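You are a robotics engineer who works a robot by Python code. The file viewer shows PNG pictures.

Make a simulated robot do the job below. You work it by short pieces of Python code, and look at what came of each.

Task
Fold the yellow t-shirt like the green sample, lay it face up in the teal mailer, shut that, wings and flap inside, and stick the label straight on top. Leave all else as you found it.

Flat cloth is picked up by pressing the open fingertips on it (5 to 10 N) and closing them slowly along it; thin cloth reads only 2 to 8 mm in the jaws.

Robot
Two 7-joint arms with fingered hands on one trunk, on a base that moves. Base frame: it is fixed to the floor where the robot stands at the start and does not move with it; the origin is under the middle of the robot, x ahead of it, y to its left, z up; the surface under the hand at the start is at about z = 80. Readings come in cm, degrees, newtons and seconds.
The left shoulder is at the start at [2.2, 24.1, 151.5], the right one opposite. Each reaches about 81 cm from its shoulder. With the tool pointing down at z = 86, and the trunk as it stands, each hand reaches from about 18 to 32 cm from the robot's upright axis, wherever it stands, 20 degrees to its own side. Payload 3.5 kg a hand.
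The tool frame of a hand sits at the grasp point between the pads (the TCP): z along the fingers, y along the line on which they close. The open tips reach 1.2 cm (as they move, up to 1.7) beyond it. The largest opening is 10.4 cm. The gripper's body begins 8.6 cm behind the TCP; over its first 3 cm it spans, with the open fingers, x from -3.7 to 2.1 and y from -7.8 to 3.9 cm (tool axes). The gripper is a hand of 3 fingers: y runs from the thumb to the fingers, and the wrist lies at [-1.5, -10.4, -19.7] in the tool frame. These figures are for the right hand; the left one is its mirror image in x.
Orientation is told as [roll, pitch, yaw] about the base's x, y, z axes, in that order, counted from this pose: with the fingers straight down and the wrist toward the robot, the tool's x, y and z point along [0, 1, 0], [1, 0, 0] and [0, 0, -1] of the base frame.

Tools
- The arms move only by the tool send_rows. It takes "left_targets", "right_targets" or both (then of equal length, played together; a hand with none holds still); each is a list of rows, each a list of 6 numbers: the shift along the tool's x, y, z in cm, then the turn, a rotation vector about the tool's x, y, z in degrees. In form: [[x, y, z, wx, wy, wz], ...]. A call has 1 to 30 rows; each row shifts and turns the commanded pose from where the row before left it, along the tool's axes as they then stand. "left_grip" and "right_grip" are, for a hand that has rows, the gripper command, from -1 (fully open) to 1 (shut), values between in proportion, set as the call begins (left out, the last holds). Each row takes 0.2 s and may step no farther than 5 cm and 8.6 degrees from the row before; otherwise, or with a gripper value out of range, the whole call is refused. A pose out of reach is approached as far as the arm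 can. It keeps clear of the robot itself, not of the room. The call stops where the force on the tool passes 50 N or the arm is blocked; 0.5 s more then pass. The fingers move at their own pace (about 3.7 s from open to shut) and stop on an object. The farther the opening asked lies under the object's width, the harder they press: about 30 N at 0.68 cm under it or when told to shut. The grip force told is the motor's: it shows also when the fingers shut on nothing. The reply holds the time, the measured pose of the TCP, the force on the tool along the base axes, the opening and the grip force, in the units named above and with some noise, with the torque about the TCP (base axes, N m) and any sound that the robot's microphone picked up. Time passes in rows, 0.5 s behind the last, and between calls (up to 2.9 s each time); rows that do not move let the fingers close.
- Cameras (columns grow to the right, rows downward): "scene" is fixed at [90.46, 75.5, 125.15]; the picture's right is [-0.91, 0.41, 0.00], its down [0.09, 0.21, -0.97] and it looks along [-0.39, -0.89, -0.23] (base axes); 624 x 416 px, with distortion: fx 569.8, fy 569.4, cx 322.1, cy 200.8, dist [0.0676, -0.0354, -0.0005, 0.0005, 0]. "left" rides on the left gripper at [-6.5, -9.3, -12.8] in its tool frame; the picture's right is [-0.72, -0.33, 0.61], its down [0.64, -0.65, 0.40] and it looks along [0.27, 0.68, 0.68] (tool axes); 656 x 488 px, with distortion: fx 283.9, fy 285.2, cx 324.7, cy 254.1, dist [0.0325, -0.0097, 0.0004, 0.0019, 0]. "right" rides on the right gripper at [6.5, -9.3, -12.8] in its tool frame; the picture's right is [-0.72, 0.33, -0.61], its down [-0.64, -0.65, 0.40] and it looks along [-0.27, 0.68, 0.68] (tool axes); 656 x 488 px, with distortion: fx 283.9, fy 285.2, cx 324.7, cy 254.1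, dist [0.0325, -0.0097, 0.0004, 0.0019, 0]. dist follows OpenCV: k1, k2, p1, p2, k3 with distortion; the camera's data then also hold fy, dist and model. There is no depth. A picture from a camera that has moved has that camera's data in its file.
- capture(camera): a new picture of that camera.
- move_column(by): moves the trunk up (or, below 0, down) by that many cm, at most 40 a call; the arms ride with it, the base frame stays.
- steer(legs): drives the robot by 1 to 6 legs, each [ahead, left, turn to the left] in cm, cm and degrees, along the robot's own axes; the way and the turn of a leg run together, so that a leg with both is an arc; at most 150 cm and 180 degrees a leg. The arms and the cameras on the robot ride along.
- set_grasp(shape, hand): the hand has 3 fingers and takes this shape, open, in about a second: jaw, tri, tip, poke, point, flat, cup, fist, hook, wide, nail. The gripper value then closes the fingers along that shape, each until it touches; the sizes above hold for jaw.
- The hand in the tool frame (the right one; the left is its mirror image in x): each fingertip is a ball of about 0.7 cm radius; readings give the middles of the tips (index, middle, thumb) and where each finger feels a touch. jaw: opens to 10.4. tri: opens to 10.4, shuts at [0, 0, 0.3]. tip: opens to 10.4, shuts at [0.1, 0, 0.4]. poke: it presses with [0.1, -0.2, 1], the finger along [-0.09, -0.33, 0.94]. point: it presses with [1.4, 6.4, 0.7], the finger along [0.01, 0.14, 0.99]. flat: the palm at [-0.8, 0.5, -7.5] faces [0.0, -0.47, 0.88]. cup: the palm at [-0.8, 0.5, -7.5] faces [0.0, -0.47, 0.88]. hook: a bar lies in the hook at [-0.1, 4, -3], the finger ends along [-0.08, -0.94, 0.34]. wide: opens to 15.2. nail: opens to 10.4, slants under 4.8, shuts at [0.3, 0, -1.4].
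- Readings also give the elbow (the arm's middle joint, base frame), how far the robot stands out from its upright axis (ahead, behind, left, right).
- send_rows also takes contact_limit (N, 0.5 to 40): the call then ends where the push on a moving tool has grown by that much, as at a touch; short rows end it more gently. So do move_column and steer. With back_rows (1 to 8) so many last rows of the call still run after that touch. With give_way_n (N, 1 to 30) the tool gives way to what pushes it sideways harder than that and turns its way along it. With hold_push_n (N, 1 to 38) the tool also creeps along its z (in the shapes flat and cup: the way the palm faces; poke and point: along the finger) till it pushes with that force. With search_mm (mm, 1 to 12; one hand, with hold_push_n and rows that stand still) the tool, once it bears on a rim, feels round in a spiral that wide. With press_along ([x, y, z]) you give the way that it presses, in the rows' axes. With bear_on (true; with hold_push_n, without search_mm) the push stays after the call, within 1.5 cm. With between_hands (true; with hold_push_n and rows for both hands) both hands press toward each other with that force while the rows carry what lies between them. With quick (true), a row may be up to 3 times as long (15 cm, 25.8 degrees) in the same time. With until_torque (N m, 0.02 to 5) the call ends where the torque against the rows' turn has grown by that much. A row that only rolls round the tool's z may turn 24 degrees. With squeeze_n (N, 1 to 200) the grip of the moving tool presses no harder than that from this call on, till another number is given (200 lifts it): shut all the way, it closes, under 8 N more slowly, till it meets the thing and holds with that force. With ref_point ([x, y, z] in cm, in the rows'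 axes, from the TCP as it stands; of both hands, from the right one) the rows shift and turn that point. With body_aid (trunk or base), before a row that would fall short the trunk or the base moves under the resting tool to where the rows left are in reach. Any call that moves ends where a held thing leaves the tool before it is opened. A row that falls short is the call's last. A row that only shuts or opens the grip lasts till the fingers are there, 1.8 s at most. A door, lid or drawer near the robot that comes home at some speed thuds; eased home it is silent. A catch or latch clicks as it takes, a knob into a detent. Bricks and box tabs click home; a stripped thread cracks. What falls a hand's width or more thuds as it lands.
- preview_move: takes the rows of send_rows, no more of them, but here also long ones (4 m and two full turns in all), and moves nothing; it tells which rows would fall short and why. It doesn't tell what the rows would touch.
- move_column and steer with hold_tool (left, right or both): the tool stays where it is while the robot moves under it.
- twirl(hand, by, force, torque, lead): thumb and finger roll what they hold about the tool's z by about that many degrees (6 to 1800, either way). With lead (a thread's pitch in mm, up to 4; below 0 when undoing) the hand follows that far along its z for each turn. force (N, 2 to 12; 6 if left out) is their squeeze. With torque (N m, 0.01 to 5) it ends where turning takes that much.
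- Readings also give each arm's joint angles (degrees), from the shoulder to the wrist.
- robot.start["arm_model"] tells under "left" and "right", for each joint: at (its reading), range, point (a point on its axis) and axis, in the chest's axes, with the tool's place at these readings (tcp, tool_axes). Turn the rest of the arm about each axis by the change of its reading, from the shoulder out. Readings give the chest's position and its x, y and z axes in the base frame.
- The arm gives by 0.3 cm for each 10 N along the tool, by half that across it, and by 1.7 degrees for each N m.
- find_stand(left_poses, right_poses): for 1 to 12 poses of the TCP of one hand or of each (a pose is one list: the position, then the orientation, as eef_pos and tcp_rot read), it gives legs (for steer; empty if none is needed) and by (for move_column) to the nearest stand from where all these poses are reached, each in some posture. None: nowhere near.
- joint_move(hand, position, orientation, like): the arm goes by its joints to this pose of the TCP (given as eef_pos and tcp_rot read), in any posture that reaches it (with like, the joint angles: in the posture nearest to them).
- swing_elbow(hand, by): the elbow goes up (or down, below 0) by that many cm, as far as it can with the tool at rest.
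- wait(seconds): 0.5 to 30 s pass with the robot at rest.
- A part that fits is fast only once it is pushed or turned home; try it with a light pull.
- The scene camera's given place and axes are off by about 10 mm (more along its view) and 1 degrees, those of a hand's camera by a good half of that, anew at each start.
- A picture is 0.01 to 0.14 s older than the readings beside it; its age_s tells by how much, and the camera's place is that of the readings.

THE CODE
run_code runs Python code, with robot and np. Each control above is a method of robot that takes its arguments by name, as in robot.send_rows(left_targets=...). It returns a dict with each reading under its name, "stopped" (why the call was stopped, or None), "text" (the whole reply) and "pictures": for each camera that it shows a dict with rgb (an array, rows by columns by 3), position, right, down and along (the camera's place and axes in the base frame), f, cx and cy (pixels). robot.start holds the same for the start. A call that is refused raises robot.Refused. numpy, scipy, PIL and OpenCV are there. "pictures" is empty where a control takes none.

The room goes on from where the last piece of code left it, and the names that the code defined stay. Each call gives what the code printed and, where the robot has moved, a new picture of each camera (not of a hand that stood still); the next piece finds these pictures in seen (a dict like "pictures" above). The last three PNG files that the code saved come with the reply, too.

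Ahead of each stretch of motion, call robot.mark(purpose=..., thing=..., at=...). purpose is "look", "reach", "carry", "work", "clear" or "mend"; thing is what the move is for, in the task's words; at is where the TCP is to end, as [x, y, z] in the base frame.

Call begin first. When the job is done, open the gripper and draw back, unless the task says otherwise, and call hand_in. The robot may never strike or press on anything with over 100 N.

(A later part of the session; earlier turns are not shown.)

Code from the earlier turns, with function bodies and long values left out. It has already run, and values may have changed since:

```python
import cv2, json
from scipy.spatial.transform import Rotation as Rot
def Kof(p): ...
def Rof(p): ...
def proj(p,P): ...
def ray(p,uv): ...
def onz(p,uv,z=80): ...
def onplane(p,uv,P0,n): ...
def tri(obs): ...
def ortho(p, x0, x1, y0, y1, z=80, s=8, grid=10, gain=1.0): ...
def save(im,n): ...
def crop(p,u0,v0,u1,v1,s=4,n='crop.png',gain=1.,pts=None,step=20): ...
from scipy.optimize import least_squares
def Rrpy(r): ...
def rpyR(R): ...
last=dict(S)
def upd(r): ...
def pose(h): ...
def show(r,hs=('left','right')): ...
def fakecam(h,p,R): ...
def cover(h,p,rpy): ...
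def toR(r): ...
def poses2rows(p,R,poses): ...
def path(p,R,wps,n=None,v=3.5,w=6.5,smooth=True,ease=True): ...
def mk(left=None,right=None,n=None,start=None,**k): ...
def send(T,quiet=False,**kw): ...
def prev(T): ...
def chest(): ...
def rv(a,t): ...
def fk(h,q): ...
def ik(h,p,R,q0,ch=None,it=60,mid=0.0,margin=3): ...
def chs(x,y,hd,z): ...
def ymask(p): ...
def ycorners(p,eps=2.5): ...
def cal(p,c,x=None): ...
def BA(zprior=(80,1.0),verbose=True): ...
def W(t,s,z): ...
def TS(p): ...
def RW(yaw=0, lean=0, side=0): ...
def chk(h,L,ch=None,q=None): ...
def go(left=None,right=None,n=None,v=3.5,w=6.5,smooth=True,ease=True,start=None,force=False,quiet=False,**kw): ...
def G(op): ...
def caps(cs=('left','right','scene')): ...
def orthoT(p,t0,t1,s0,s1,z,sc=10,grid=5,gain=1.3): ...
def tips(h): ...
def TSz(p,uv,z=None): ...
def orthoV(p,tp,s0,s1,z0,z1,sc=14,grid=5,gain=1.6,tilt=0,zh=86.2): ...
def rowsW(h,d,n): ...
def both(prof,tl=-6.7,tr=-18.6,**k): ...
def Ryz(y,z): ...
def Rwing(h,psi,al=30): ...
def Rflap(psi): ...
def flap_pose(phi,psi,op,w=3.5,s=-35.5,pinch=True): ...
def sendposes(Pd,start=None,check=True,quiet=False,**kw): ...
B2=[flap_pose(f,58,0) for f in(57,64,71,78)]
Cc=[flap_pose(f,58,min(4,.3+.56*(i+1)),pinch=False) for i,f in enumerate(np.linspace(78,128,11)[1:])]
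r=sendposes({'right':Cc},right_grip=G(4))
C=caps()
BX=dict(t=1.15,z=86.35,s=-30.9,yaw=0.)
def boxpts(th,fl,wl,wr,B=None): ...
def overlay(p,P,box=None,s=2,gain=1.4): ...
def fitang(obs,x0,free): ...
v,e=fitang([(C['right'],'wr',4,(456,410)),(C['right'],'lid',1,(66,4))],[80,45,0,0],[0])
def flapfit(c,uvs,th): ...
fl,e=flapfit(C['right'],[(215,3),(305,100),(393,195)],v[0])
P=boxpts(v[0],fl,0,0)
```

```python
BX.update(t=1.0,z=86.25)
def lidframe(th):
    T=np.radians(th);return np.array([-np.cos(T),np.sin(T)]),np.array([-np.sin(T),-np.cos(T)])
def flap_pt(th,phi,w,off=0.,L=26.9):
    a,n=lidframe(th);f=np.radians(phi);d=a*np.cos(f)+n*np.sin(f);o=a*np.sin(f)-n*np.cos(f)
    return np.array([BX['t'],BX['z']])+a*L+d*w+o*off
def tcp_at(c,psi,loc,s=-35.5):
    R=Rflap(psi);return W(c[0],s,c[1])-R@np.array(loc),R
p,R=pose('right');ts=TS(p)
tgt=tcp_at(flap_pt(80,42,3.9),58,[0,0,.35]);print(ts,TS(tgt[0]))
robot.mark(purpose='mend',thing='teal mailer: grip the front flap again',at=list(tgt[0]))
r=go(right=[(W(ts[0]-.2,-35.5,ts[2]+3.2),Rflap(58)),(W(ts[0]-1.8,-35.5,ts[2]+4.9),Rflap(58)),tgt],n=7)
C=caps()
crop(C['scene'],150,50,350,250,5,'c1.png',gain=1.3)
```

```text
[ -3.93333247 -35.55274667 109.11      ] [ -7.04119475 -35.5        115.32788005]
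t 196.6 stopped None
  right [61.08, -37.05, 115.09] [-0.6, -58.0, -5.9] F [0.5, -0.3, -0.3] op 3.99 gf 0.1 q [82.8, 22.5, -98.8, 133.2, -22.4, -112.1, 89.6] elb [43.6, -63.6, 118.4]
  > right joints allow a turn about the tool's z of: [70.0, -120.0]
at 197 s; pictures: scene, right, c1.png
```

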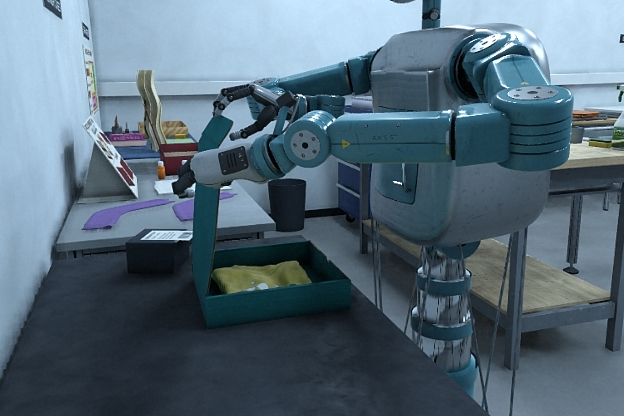

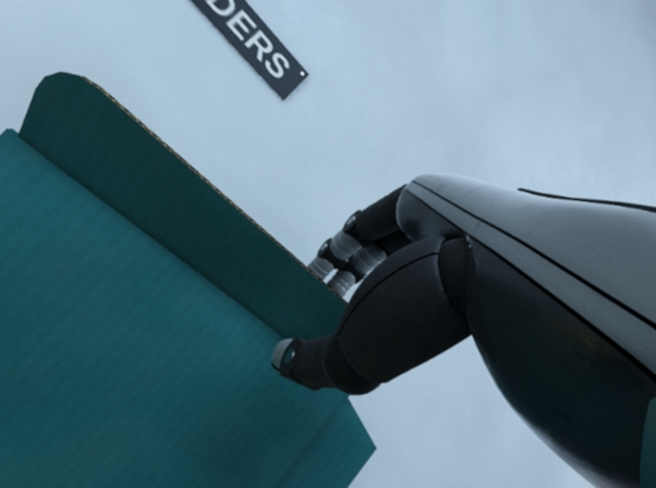

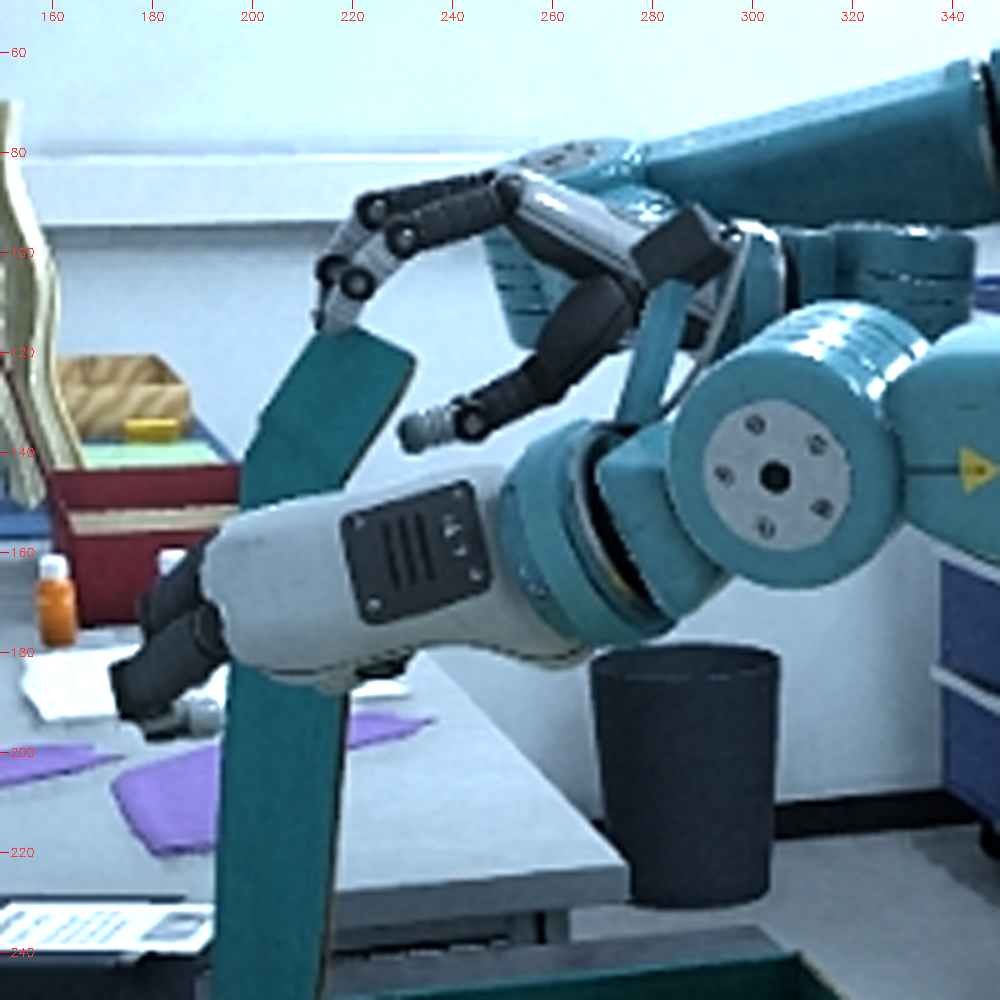

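```python
def boxpts(th,fl,wl,wr,B=None):
    B=B or BX;T=np.radians(th);a=np.array([-np.cos(T),0,np.sin(T)]);n=np.array([-np.sin(T),0,-np.cos(T)]);e=np.array([0,1.,0]);H=np.array([0,0,0.])
    L=26.9;hw=12.8;P={}
    f=np.radians(fl);df=a*np.cos(f)+n*np.sin(f)
    P['lid']=[H+e*hw,H+e*hw+a*L,H-e*hw+a*L,H-e*hw,H+e*hw]
    P['flap']=[H+a*L+e*y+df*w for y,w in[(12.35,0),(12.35,3.3),(11.8,4.6),(10.4,5.2),(-10.4,5.2),(-11.8,4.6),(-12.35,3.3),(-12.35,0)]]
    for nm,sg,ang in(('wl',1,wl),('wr',-1,wr)):
        g=np.radians(ang);dw=sg*e*np.cos(g)+n*np.sin(g)
        P[nm]=[H+sg*e*hw+a*x+dw*w for x,w in[(.2,.3),(1.3,1.4),(4.5,3.0),(11.5,4.85),(24.55,4.85),(26.2,0)]]
    P['rim']=[np.array(x) for x in[(0,14.15,-.1),(-27.25,14.15,-.1),(-27.25,-13.85,-.1),(0,-13.85,-.1)]]
    P['rimin']=[np.array(x) for x in[(0,13.15,-.1),(-26.95,13.15,-.1),(-26.95,-13.0,-.1),(0,-13.0,-.1)]]
    Rz=Rot.from_euler('z',B['yaw'],degrees=True).as_matrix();o=np.array([B['t'],B['s'],B['z']])
    return {k:np.array([W(*(o+Rz@x)) for x in v]) for k,v in P.items()}
v,e=fitang([(C['right'],'wr',4,(376,448)),(C['right'],'lid',1,(8,128)),(C['right'],'lid',2,(349,393))],[80,45,0,0],[0]);print(v,e)
fl,e=flapfit(C['right'],[(100,86),(200,175),(300,264)],v[0]);print(fl,e)
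th0,f0=v[0],fl
g0=tcp_at(flap_pt(th0,f0,3.9),50,[0,0,.35]);print(TS(g0[0]))
N=16;PB=[]
for u in np.linspace(0,1,N+1)[1:]:
    th=th0+(90-th0)*min(1,u*1.5);ph=f0+(150-f0)*u;ps=50+(104-50)*u
    PB.append(tcp_at(flap_pt(th,ph,3.9),ps,[0,0,.35]))
print(robot.preview_move(right_targets=poses2rows(*pose('right'),[g0]+PB))['text'])
chk('right',[PB[7],PB[-1]],q=last['right_joint angles'])
save(overlay(C['right'],boxpts(th0,f0,0,0)),'c1.png')
```

```text
[81.6, 45, 0, 0] [-1.  -0.9 -1.2  0.6  3.  -2.3]
27 [1.7 0.2 1.2]
[ -5.4569456  -35.5        116.26539982]
every row is in reach
right fingertips at the last pose, as now bent (base frame): [[66.4, -37.0, 112.4], [66.2, -38.7, 112.4], [67.6, -37.7, 107.1]]
right [ -4.2 -35.5 113.2] [ 23.  14. -54. 119. -77. -57.  73.] 0.0 elb [-39. -60.  97.] wr [-26. -37. 107.]
right [ -1.3 -35.5 109.7] [  39.   16.  -72.   83. -108.  -79.  117.] 0.0 elb [-32. -60. 101.] wr [-18. -37.  95.]
at 197 s; pictures: scene, c1.png
```

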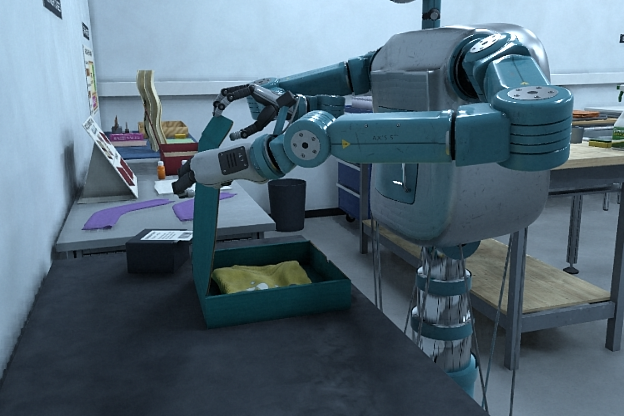

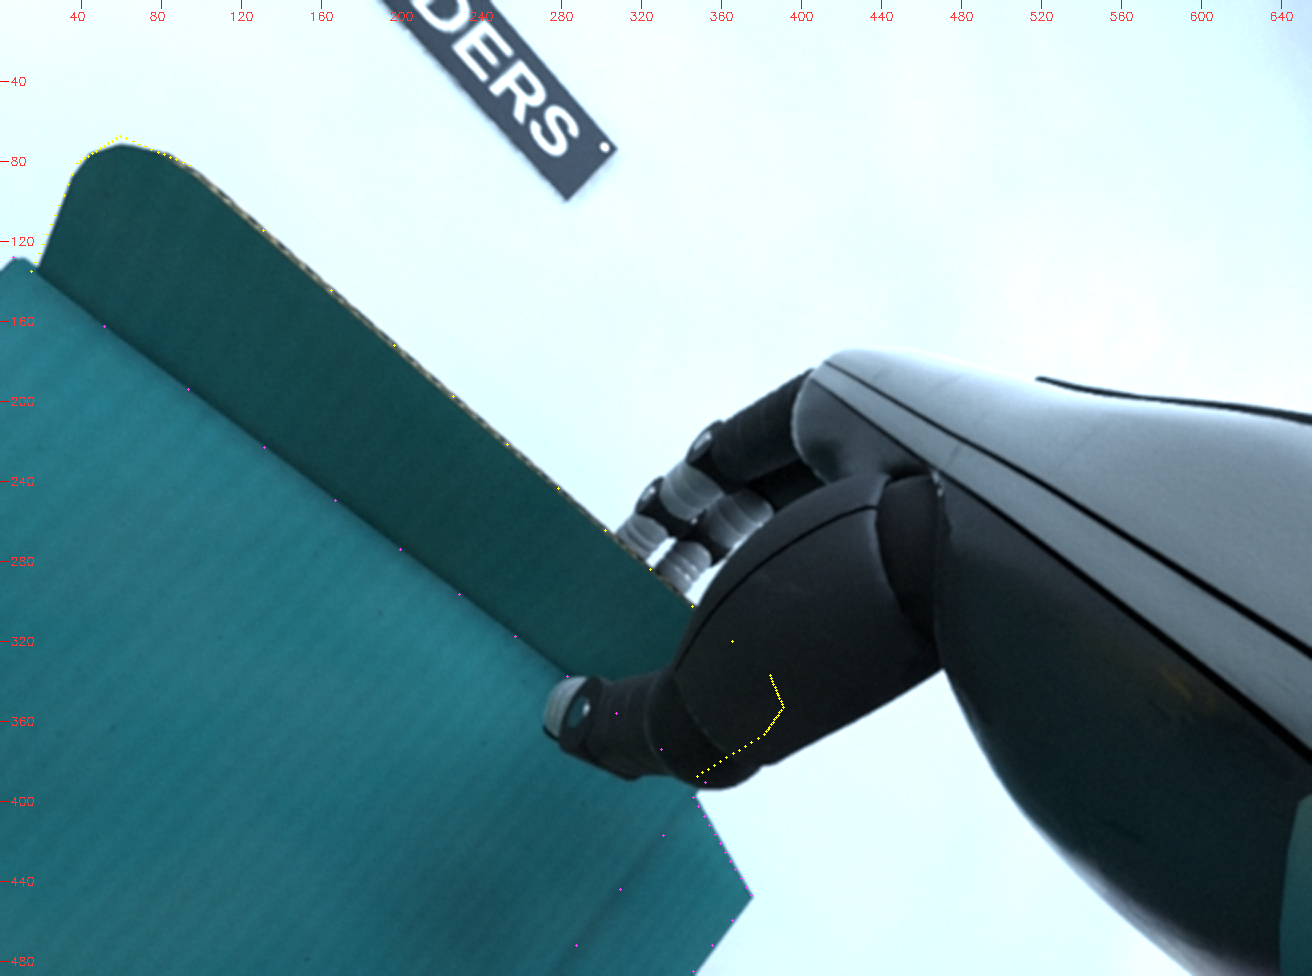

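```python
g0=tcp_at(flap_pt(th0,f0,3.7),48,[0,-.1,.35])
r=go(right=[g0],n=8,right_grip=1,squeeze_n=20)
PB=[]
for u in np.linspace(0,1,N+1)[1:]:
    th=th0+(90-th0)*min(1,u*1.5);ph=f0+(150-f0)*u;ps=48+(106-48)*u
    PB.append(tcp_at(flap_pt(th,ph,3.7),ps,[0,-.1,.35]))
robot.mark(purpose='work',thing='teal mailer: crease the front flap',at=list(PB[-1][0]))
r=sendposes({'right':PB[:11]})
print(r['right_torque'],r['right_fingertips'])
C=caps()
crop(C['scene'],150,70,370,340,4,'c1.png',gain=1.3)
```

```text
t 198.7 stopped None
  right [62.66, -37.17, 116.23] [0.0, -48.4, -6.5] F [0.1, 0.1, -0.4] op 1.08 gf 0.1 q [80.8, 23.3, -85.4, 131.7, -8.4, -107.7, 83.2] elb [43.4, -63.9, 118.2]
  > right_touch: [-, [-1.1, 1.27, 0.25], -]
  > right joints allow a turn about the tool's z of: [10.0, -310.0]
t 202.1 stopped None
  right [65.02, -37.53, 112.25] [5.7, -88.3, -11.7] F [-0.5, -2.3, 8.2] op 0.88 gf 20.2 q [65.2, 22.8, -102.0, 106.8, -68.8, -98.0, 100.2] elb [40.2, -63.4, 110.1]
  > right_touch: [[0.77, 1.07, 0.39], [-1.04, 1.16, 0.13], [0.14, 0.77, 0.13]]
  > right joints allow a turn about the tool's z of: [120.0, -280.0]
[0.0, 0.11, 0.01] [[0.71, 1.57, 0.34], [-1.15, 1.59, 0.26], [0.07, 0.23, -0.03]]
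at 202 s; pictures: scene, right, c1.png
```

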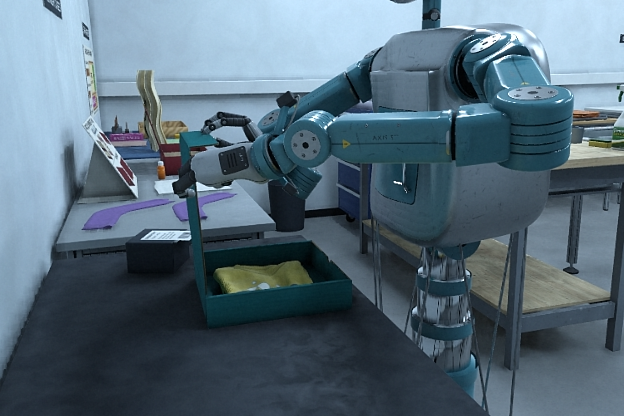

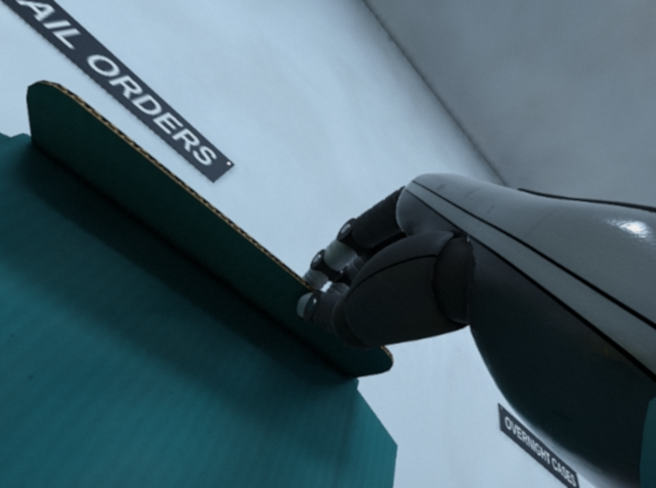

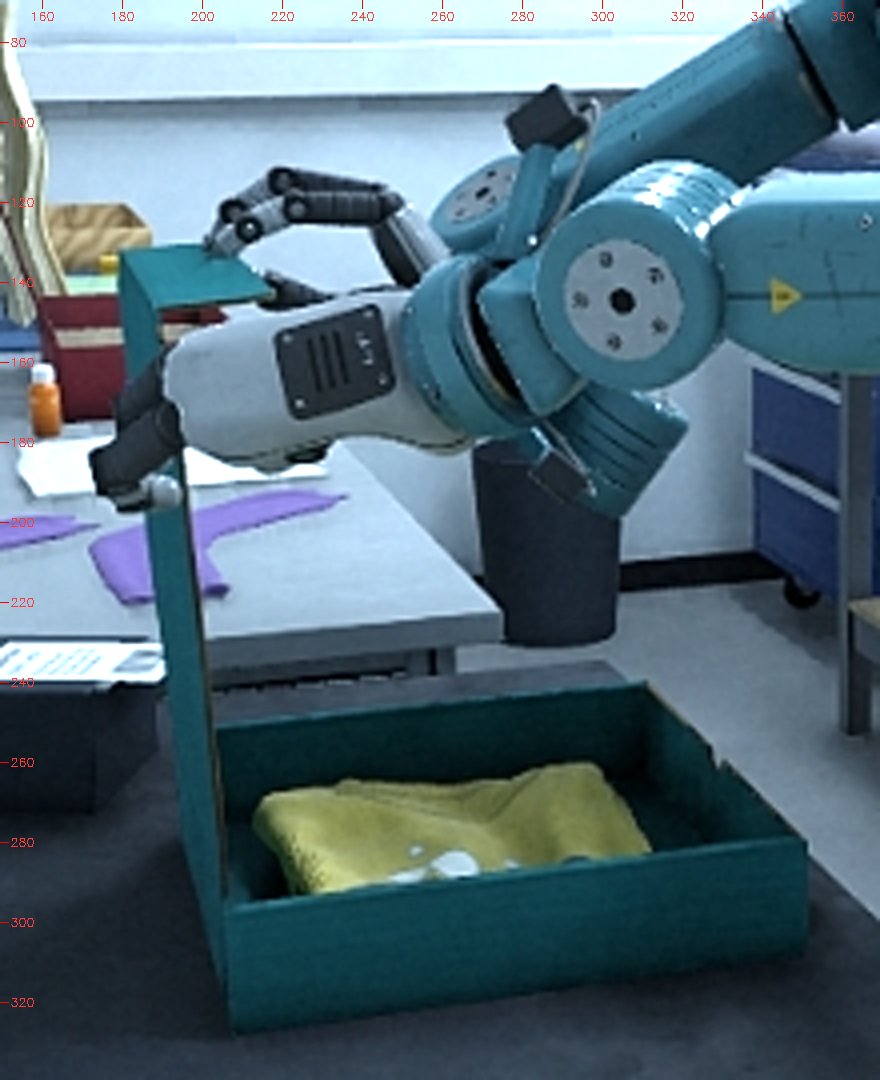

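```python
crop(C['right'],240,220,440,460,4,'c2.png',gain=2.2)
v,e=fitang([(C['right'],'wr',4,(397,443)),(C['right'],'lid',1,(22,132)),(C['right'],'lid',2,(358,380))],[90,45,0,0],[0]);print(v,e)
fl,e=flapfit(C['right'],[(75,97),(180,187),(290,274)],v[0]);print(fl,e)
print('crease',flap_pt(v[0],fl,0),'edge',flap_pt(v[0],fl,5.2),TS(tips('right')).round(2))
save(overlay(C['scene'],boxpts(v[0],fl,0,0),(150,90,370,340),4),'c1.png')
```

```text
[91.6, 45, 0, 0] [-5.7 -0.2  0.8 -6.  -3.  -1. ]
94 [1.  1.6 2. ]
crease [  1.75109208 113.13951209] edge [ -3.44434663 112.9217587 ] [[ -2.52 -34.86 113.81]
 [ -2.6  -36.72 113.83]
 [ -2.93 -35.49 112.48]]
at 202 s; pictures: c2.png, c1.png
```

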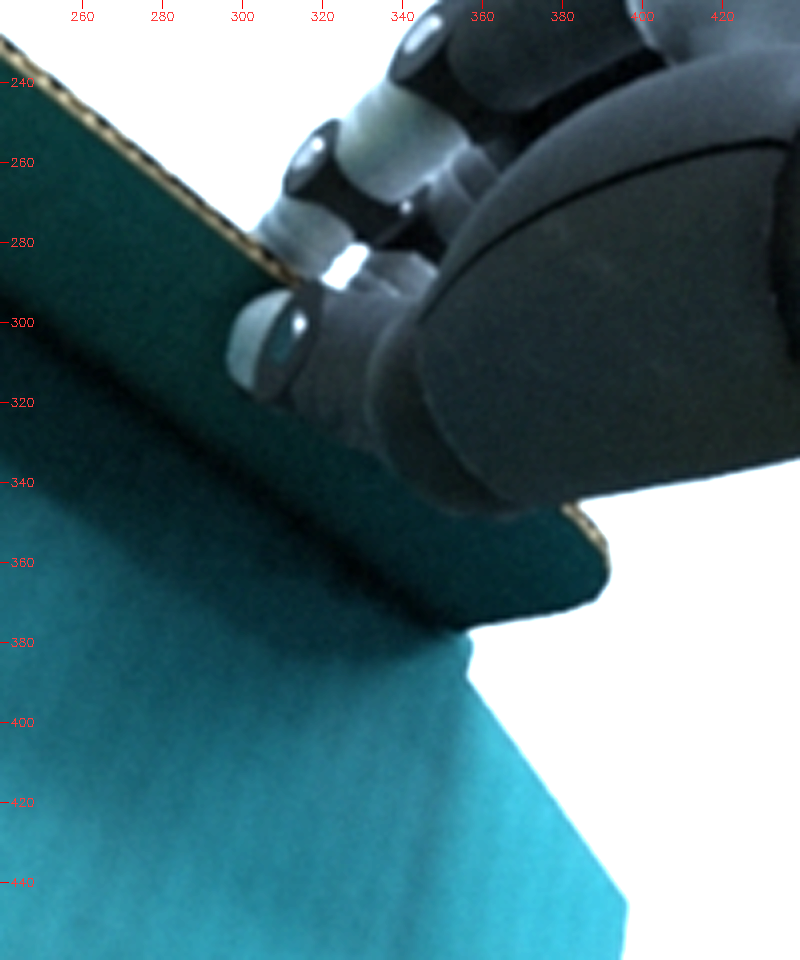

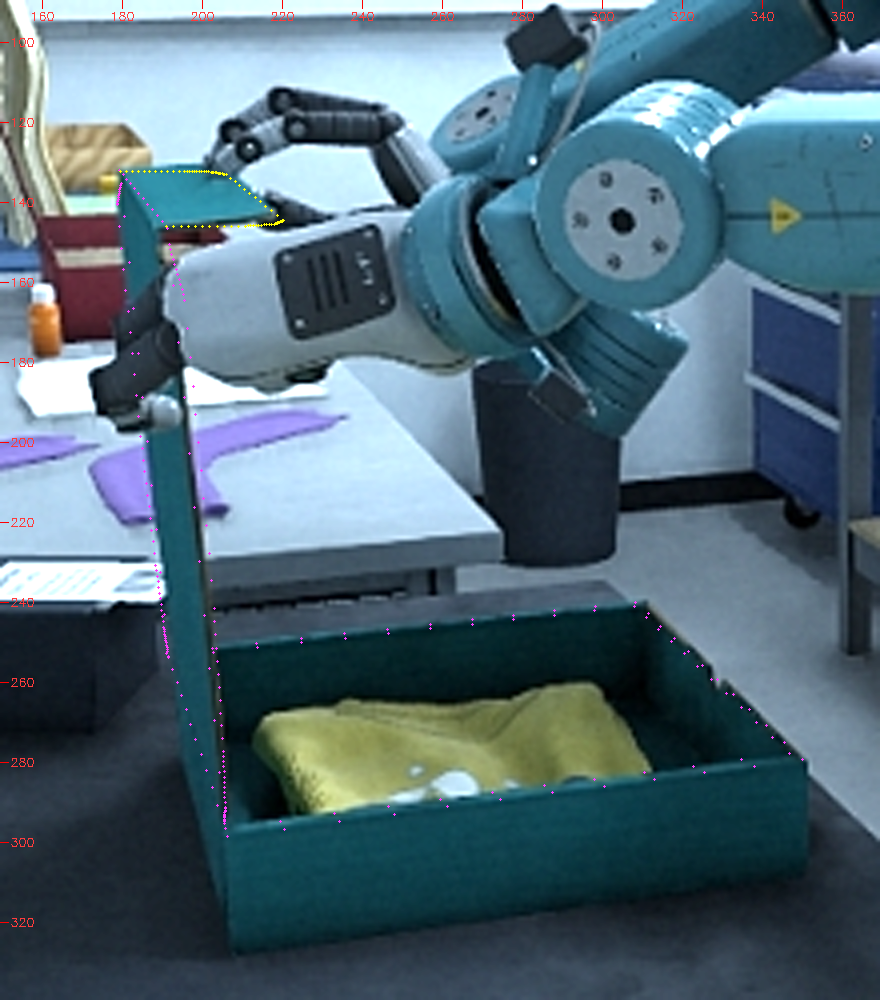

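```python
K=np.array([1.8,113.15])
def fp(phi,w): f=np.radians(phi);return K+w*np.array([-np.sin(f),np.cos(f)])
PB=[tcp_at(fp(ph,4.4),ps,[0,dy,.15]) for ph,ps,dy in zip(np.linspace(93,140,8)[1:],np.linspace(88,112,8)[1:],np.linspace(1.1,1.4,7))]
r=sendposes({'right':PB})
print(r['right_torque'],r['right_fingertips'],TS(tips('right')).round(2))
C=caps()
crop(C['scene'],150,70,370,340,4,'c1.png',gain=1.3)
```

```text
t 204.3 stopped None
  right [67.25, -37.79, 108.57] [179.9, -67.7, 173.8] F [0.4, -4.0, 15.0] op 0.77 gf 19.4 q [55.5, 11.5, -98.0, 67.0, -94.5, -102.4, 123.5] elb [39.0, -57.4, 105.6]
  > right_touch: [[0.55, 0.98, 0.48], [-1.42, 1.28, 1.02], [0.15, 0.52, -0.11]]
  > right joints allow a turn about the tool's z of: [60.0, -250.0]
[-0.15, -0.01, 0.05] [[0.69, 1.38, 0.29], [-1.06, 1.56, 0.28], [-0.01, 0.04, 0.22]] [[ -0.92 -34.89 109.96]
 [ -1.   -36.64 110.12]
 [ -0.47 -35.59 108.69]]
at 204 s; pictures: scene, right, c1.png
```

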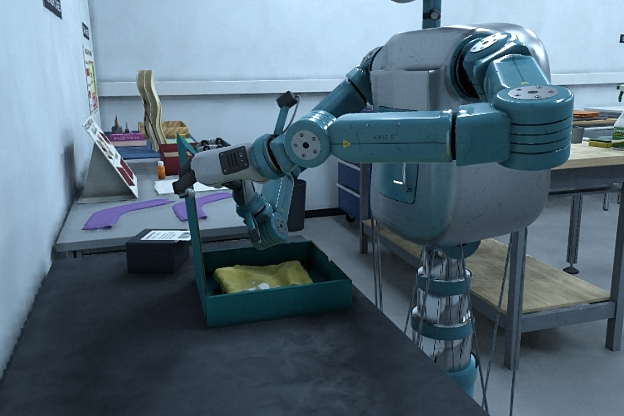

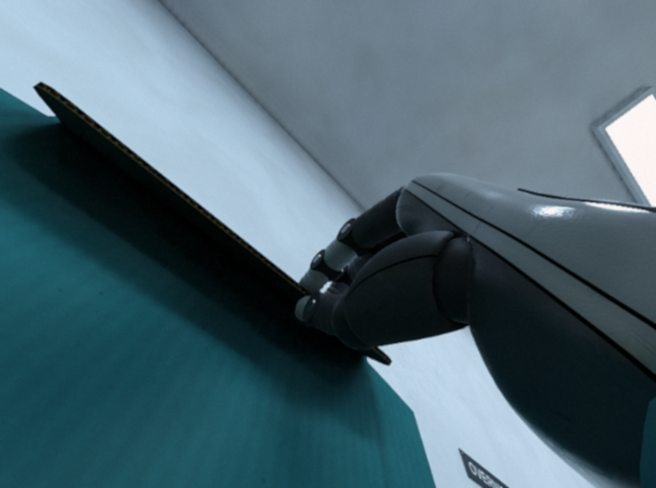

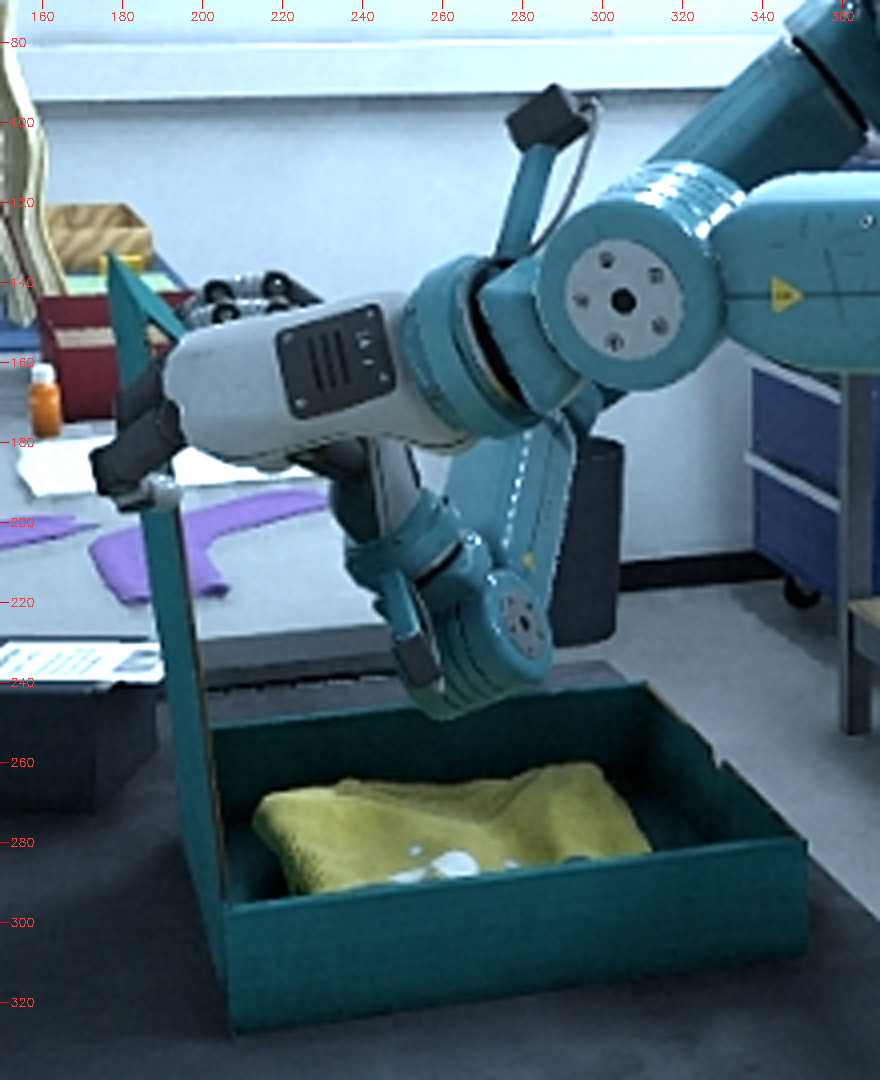

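```python
v,e=fitang([(C['right'],'wr',4,(413,412)),(C['right'],'lid',1,(53,117))],[90,45,0,0],[0]);print(v,e)
fl,e=flapfit(C['right'],[(80,110),(180,190),(285,277)],v[0]);print(fl,e)
PB=[tcp_at(fp(ph,4.5),ps,[0,dy,.2]) for ph,ps,dy in zip(np.linspace(140,106,6)[1:],np.linspace(112,92,6)[1:],np.linspace(1.1,.3,5))]
r=sendposes({'right':PB})
print(r['right_torque'],r['right_fingertips'],TS(tips('right')).round(2))
C=caps()
crop(C['scene'],150,70,370,340,4,'c1.png',gain=1.3)
```

```text
[93.3, 45, 0, 0] [-9.1  0.5  5.  -3.5]
139 [5.1 2.6 2.1]
t 205.6 stopped None
  right [65.31, -37.39, 111.23] [175.5, -88.7, 178.5] F [0.4, -1.1, 3.5] op 0.73 gf 20.1 q [55.9, 22.4, -93.3, 101.7, -78.6, -90.8, 101.4] elb [37.8, -62.9, 106.7]
  > right_touch: [[0.69, 0.98, 0.37], [-1.11, 0.88, 0.28], [0.1, 0.57, -0.03]]
  > right joints allow a turn about the tool's z of: [120.0, -270.0]
[-0.01, 0.03, 0.03] [[0.64, 1.29, 0.3], [-1.07, 1.39, 0.23], [0.08, 0.08, 0.07]] [[ -2.36 -34.75 112.53]
 [ -2.43 -36.46 112.62]
 [ -2.57 -35.31 111.31]]
at 206 s; pictures: scene, right, c1.png
```

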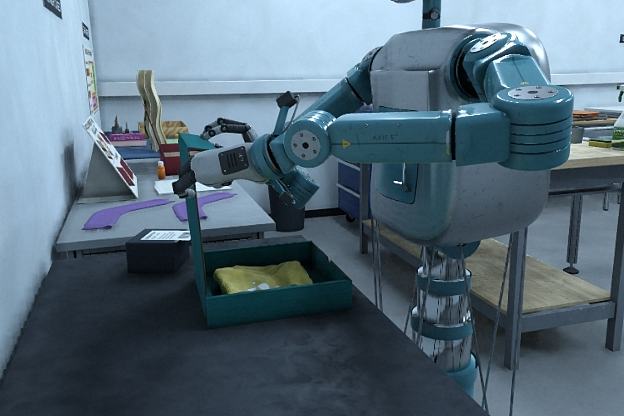

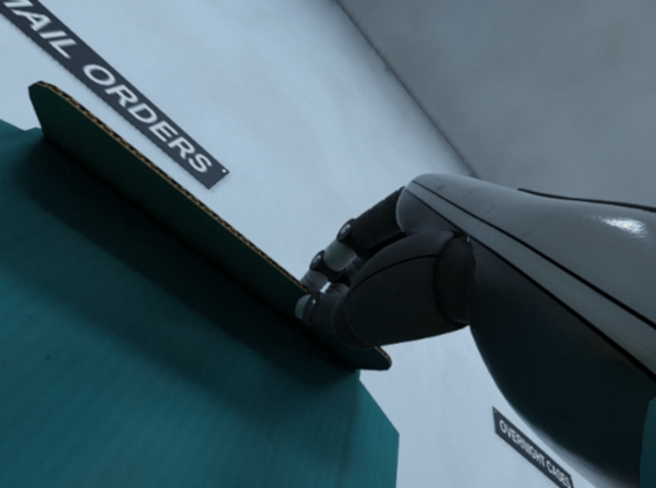

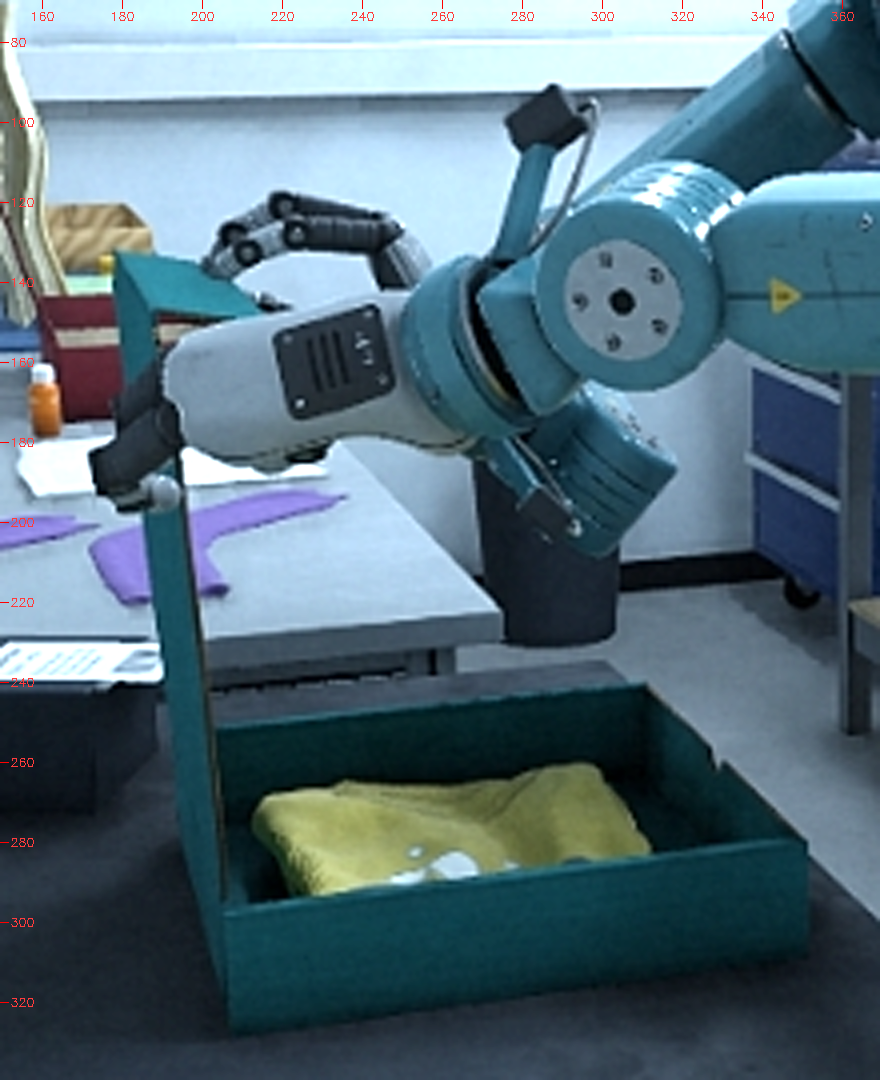

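```python
def mid(Ra,Rb,f): return Ra@Rot.from_rotvec(f*Rot.from_matrix(Ra.T@Rb).as_rotvec()).as_matrix()
p,R=pose('right');ts=TS(p);Rg=Rwing('right',10)
robot.mark(purpose='reach',thing='teal mailer: right wing',at=list(W(1.7,-47.5,105.5)))
r=send({'right_targets':rowsW('right',(0,0,.9),4)},right_grip=G(3),quiet=True)
r=go(right=[(W(-7,-36,112.3),R),(W(-10,-43,110),mid(R,Rg,.4)),(W(-5.5,-51.5,107.8),mid(R,Rg,.85)),(W(1.6,-51.8,107.3),Rg)])
C=caps()
crop(C['scene'],150,70,370,340,4,'c1.png',gain=1.3)
```

```text
t 211.7 stopped None
  right [67.82, -54.08, 107.37] [59.9, 0.0, -16.2] F [-5.0, 4.6, -1.5] op 3.11 gf 0.1 q [112.6, 61.4, -130.7, 102.3, 62.8, 3.3, 100.4] elb [29.9, -78.7, 128.2]
  > right joints allow a turn about the tool's z of: [150.0, -110.0]
at 212 s; pictures: scene, right, c1.png
```

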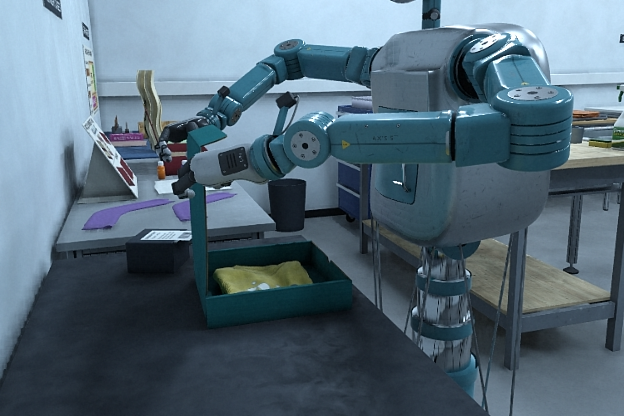

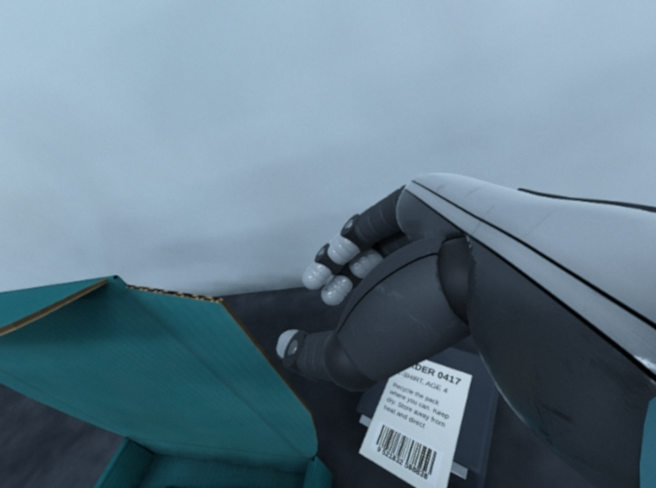

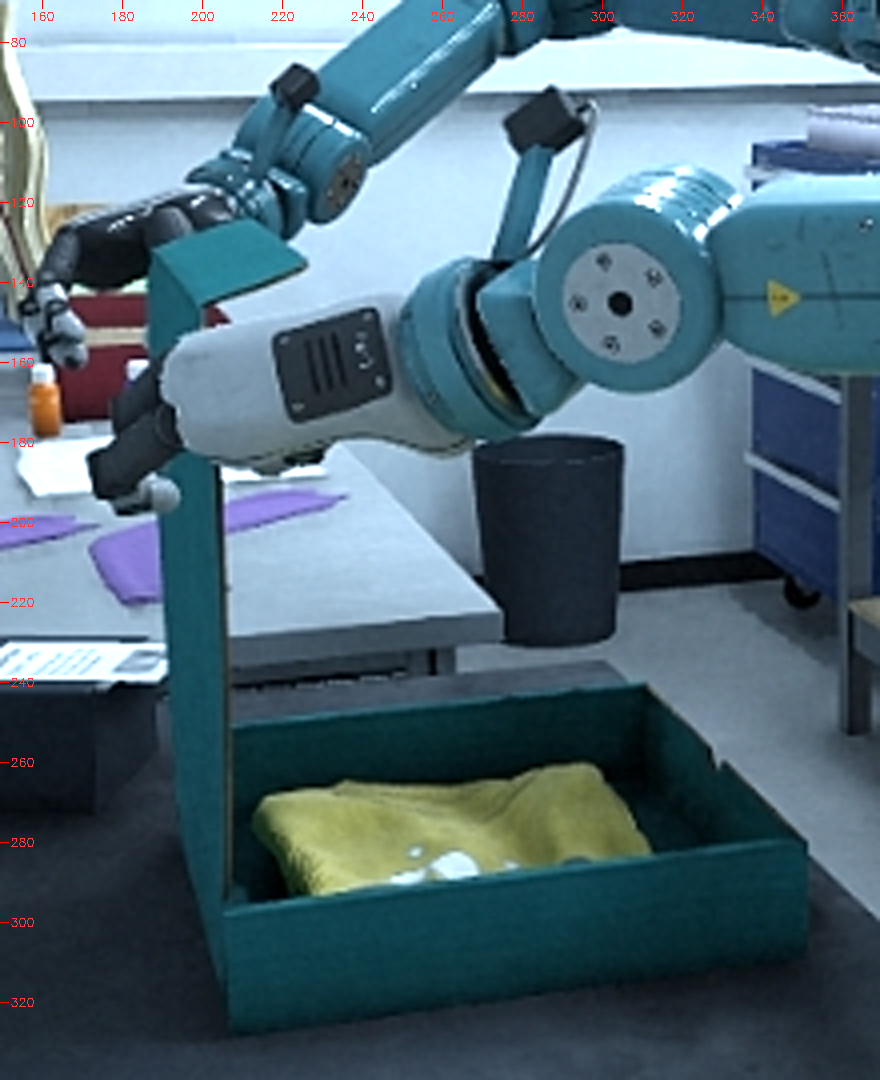

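```python
crop(C['right'],0,240,360,488,3,'c1.png',gain=1.8)
crop(C['left'],290,170,656,488,3,'c2.png',gain=1.8)
crop(C['right'],340,330,520,488,5,'c3.png',gain=1.2)
C13=C
```

```text
at 212 s; pictures: c1.png, c2.png, c3.png
```

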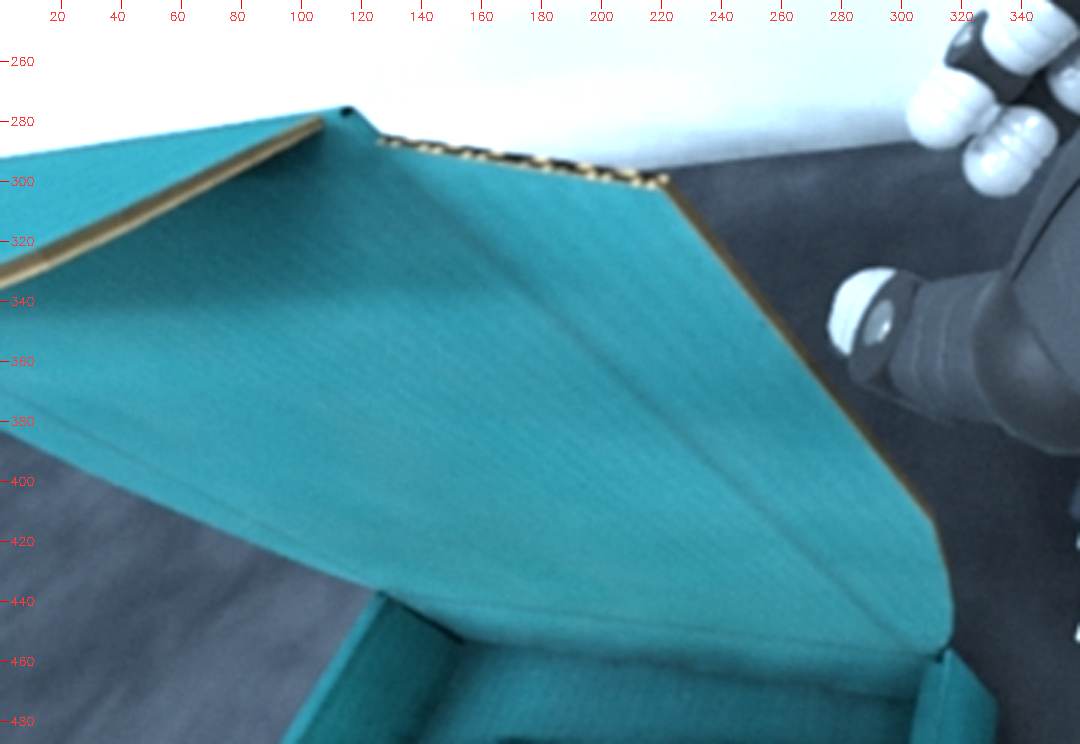

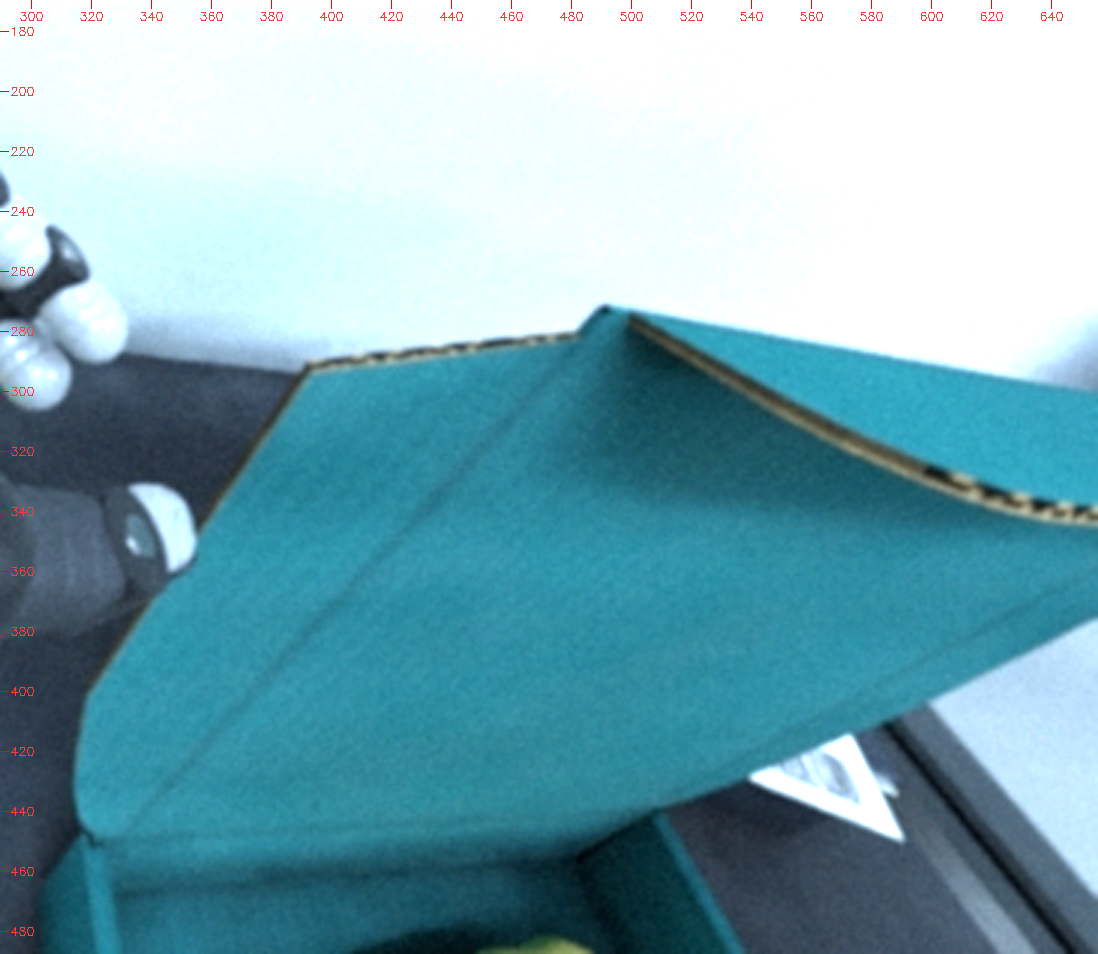

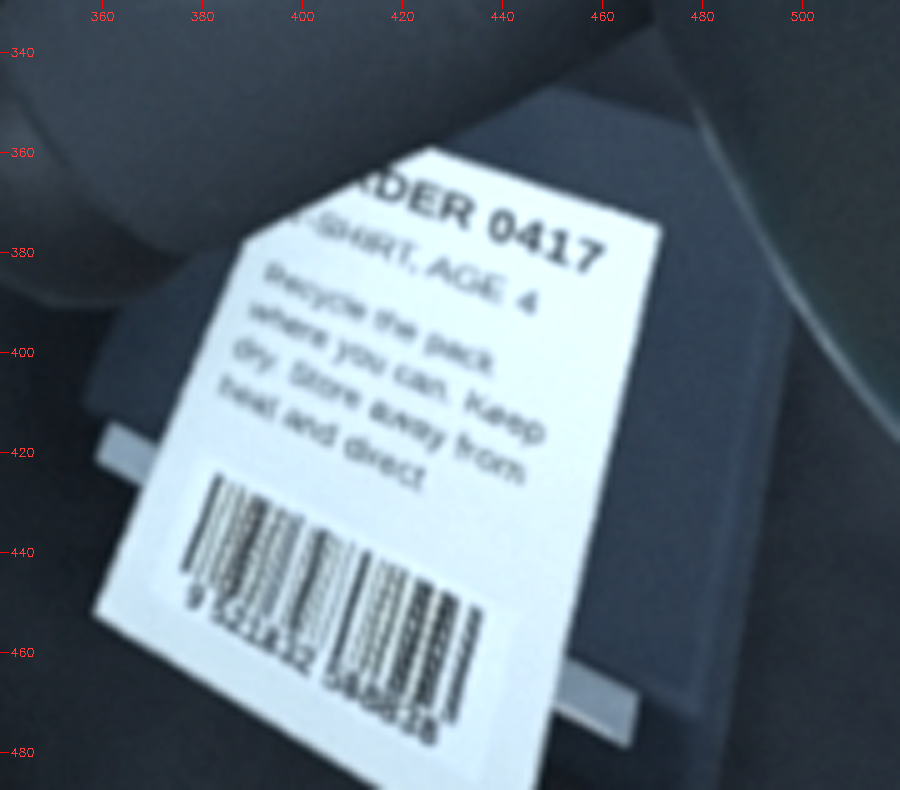

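```python
C=caps()
print(C.keys())
for k in C: save(C[k]['rgb'],f'c_{k}.png') if False else None
from PIL import Image
for k in C: Image.fromarray(C[k]['rgb']).save(f'c_{k}.png')
```

```text
dict_keys(['left', 'right', 'scene'])
at 212 s; pictures: c_left.png, c_right.png, c_scene.png
```

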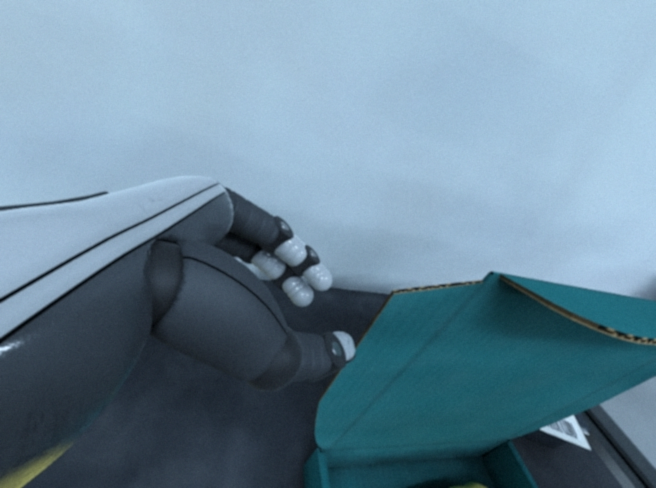

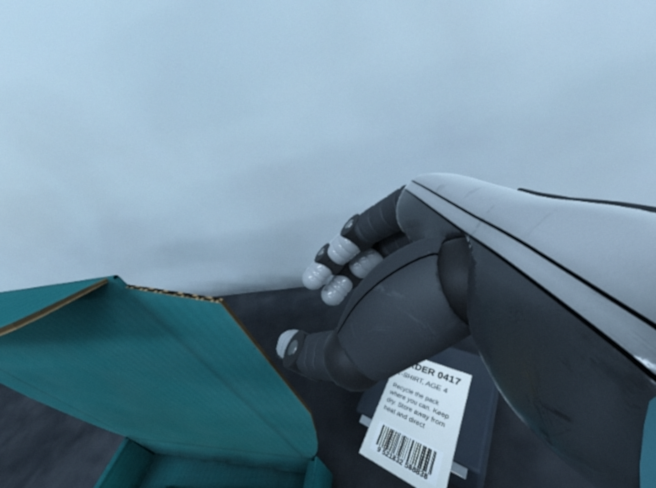

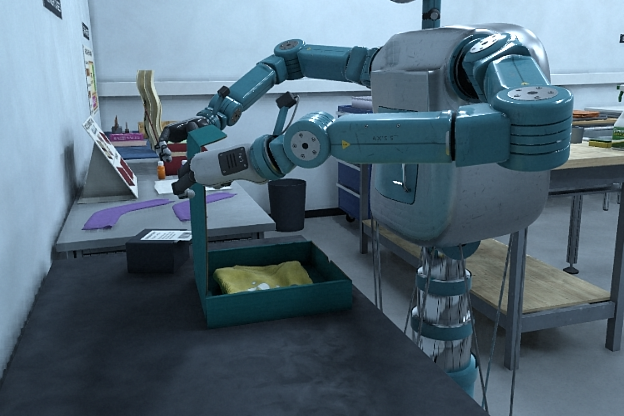

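```python
obs=[(C['right'],'wr',4,(222,299)),(C['right'],'wr',3,(311,413)),(C['left'],'wl',4,(392,291)),(C['left'],'wl',3,(319,401)),
     (C['right'],'wr',5,(115,276)),(C['left'],'wl',5,(491,272)),
     (C['scene'],'rim',1,(351,279.5)),(C['scene'],'rim',2,(311,240.5))]
def res(x):
    B=dict(t=x[0],s=x[1],z=86.25,yaw=x[2])
    P=boxpts(x[3],68,x[4],x[5],B)
    return np.concatenate([proj(c,P[k][i])[0]-uv for c,k,i,uv in obs]+[[(x[0]-0.7)*3,(x[1]+30.9)*3,x[2]*2]])
s=least_squares(res,[1,-30.9,0,90,0,0]);print(s.x.round(2),s.fun.round(1))
Bn=dict(t=s.x[0],s=s.x[1],z=86.25,yaw=s.x[2])
P=boxpts(s.x[3],68,s.x[4],s.x[5],Bn)
a=overlay(C['left'],P,(260,230,656,488),3);b=overlay(C['right'],P,(0,230,396,488),3);c=overlay(C['scene'],P,(150,100,400,340),4)
save(a,'a.png');save(b,'b.png');save(c,'c.png')
for k in('wl','wr'): print(k,TS(P[k]).round(1))
print(TS(tips('left')).round(1),TS(tips('right')).round(1))
```

```text
[  0.63 -30.73  -0.89  89.52   1.    -0.43] [-5.6 -2.9 -4.5 -1.4  5.7 -2.4  2.7 -0.8  7.9  6.8 -5.8  5.5  1.1  0.9
  0.5 -0.  -0.2  0.5 -1.8]
wl [[  0.8 -17.6  86.4]
 [  0.8 -16.5  87.5]
 [  0.8 -14.9  90.7]
 [  0.7 -13.1  97.7]
 [  0.6 -13.1 110.8]
 [  0.6 -17.9 112.4]]
wr [[  0.4 -43.8  86.5]
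 [  0.4 -44.9  87.6]
 [  0.4 -46.5  90.8]
 [  0.3 -48.4  97.7]
 [  0.2 -48.4 110.8]
 [  0.2 -43.5 112.4]]
[[  3.4 -10.3 108.2]
 [  3.3  -9.4 106.8]
 [ -1.1 -10.8 107.6]] [[  3.9 -51.4 107.7]
 [  3.7 -52.3 106.2]
 [ -0.6 -51.1 107.3]]
at 212 s; pictures: a.png, b.png, c.png
```

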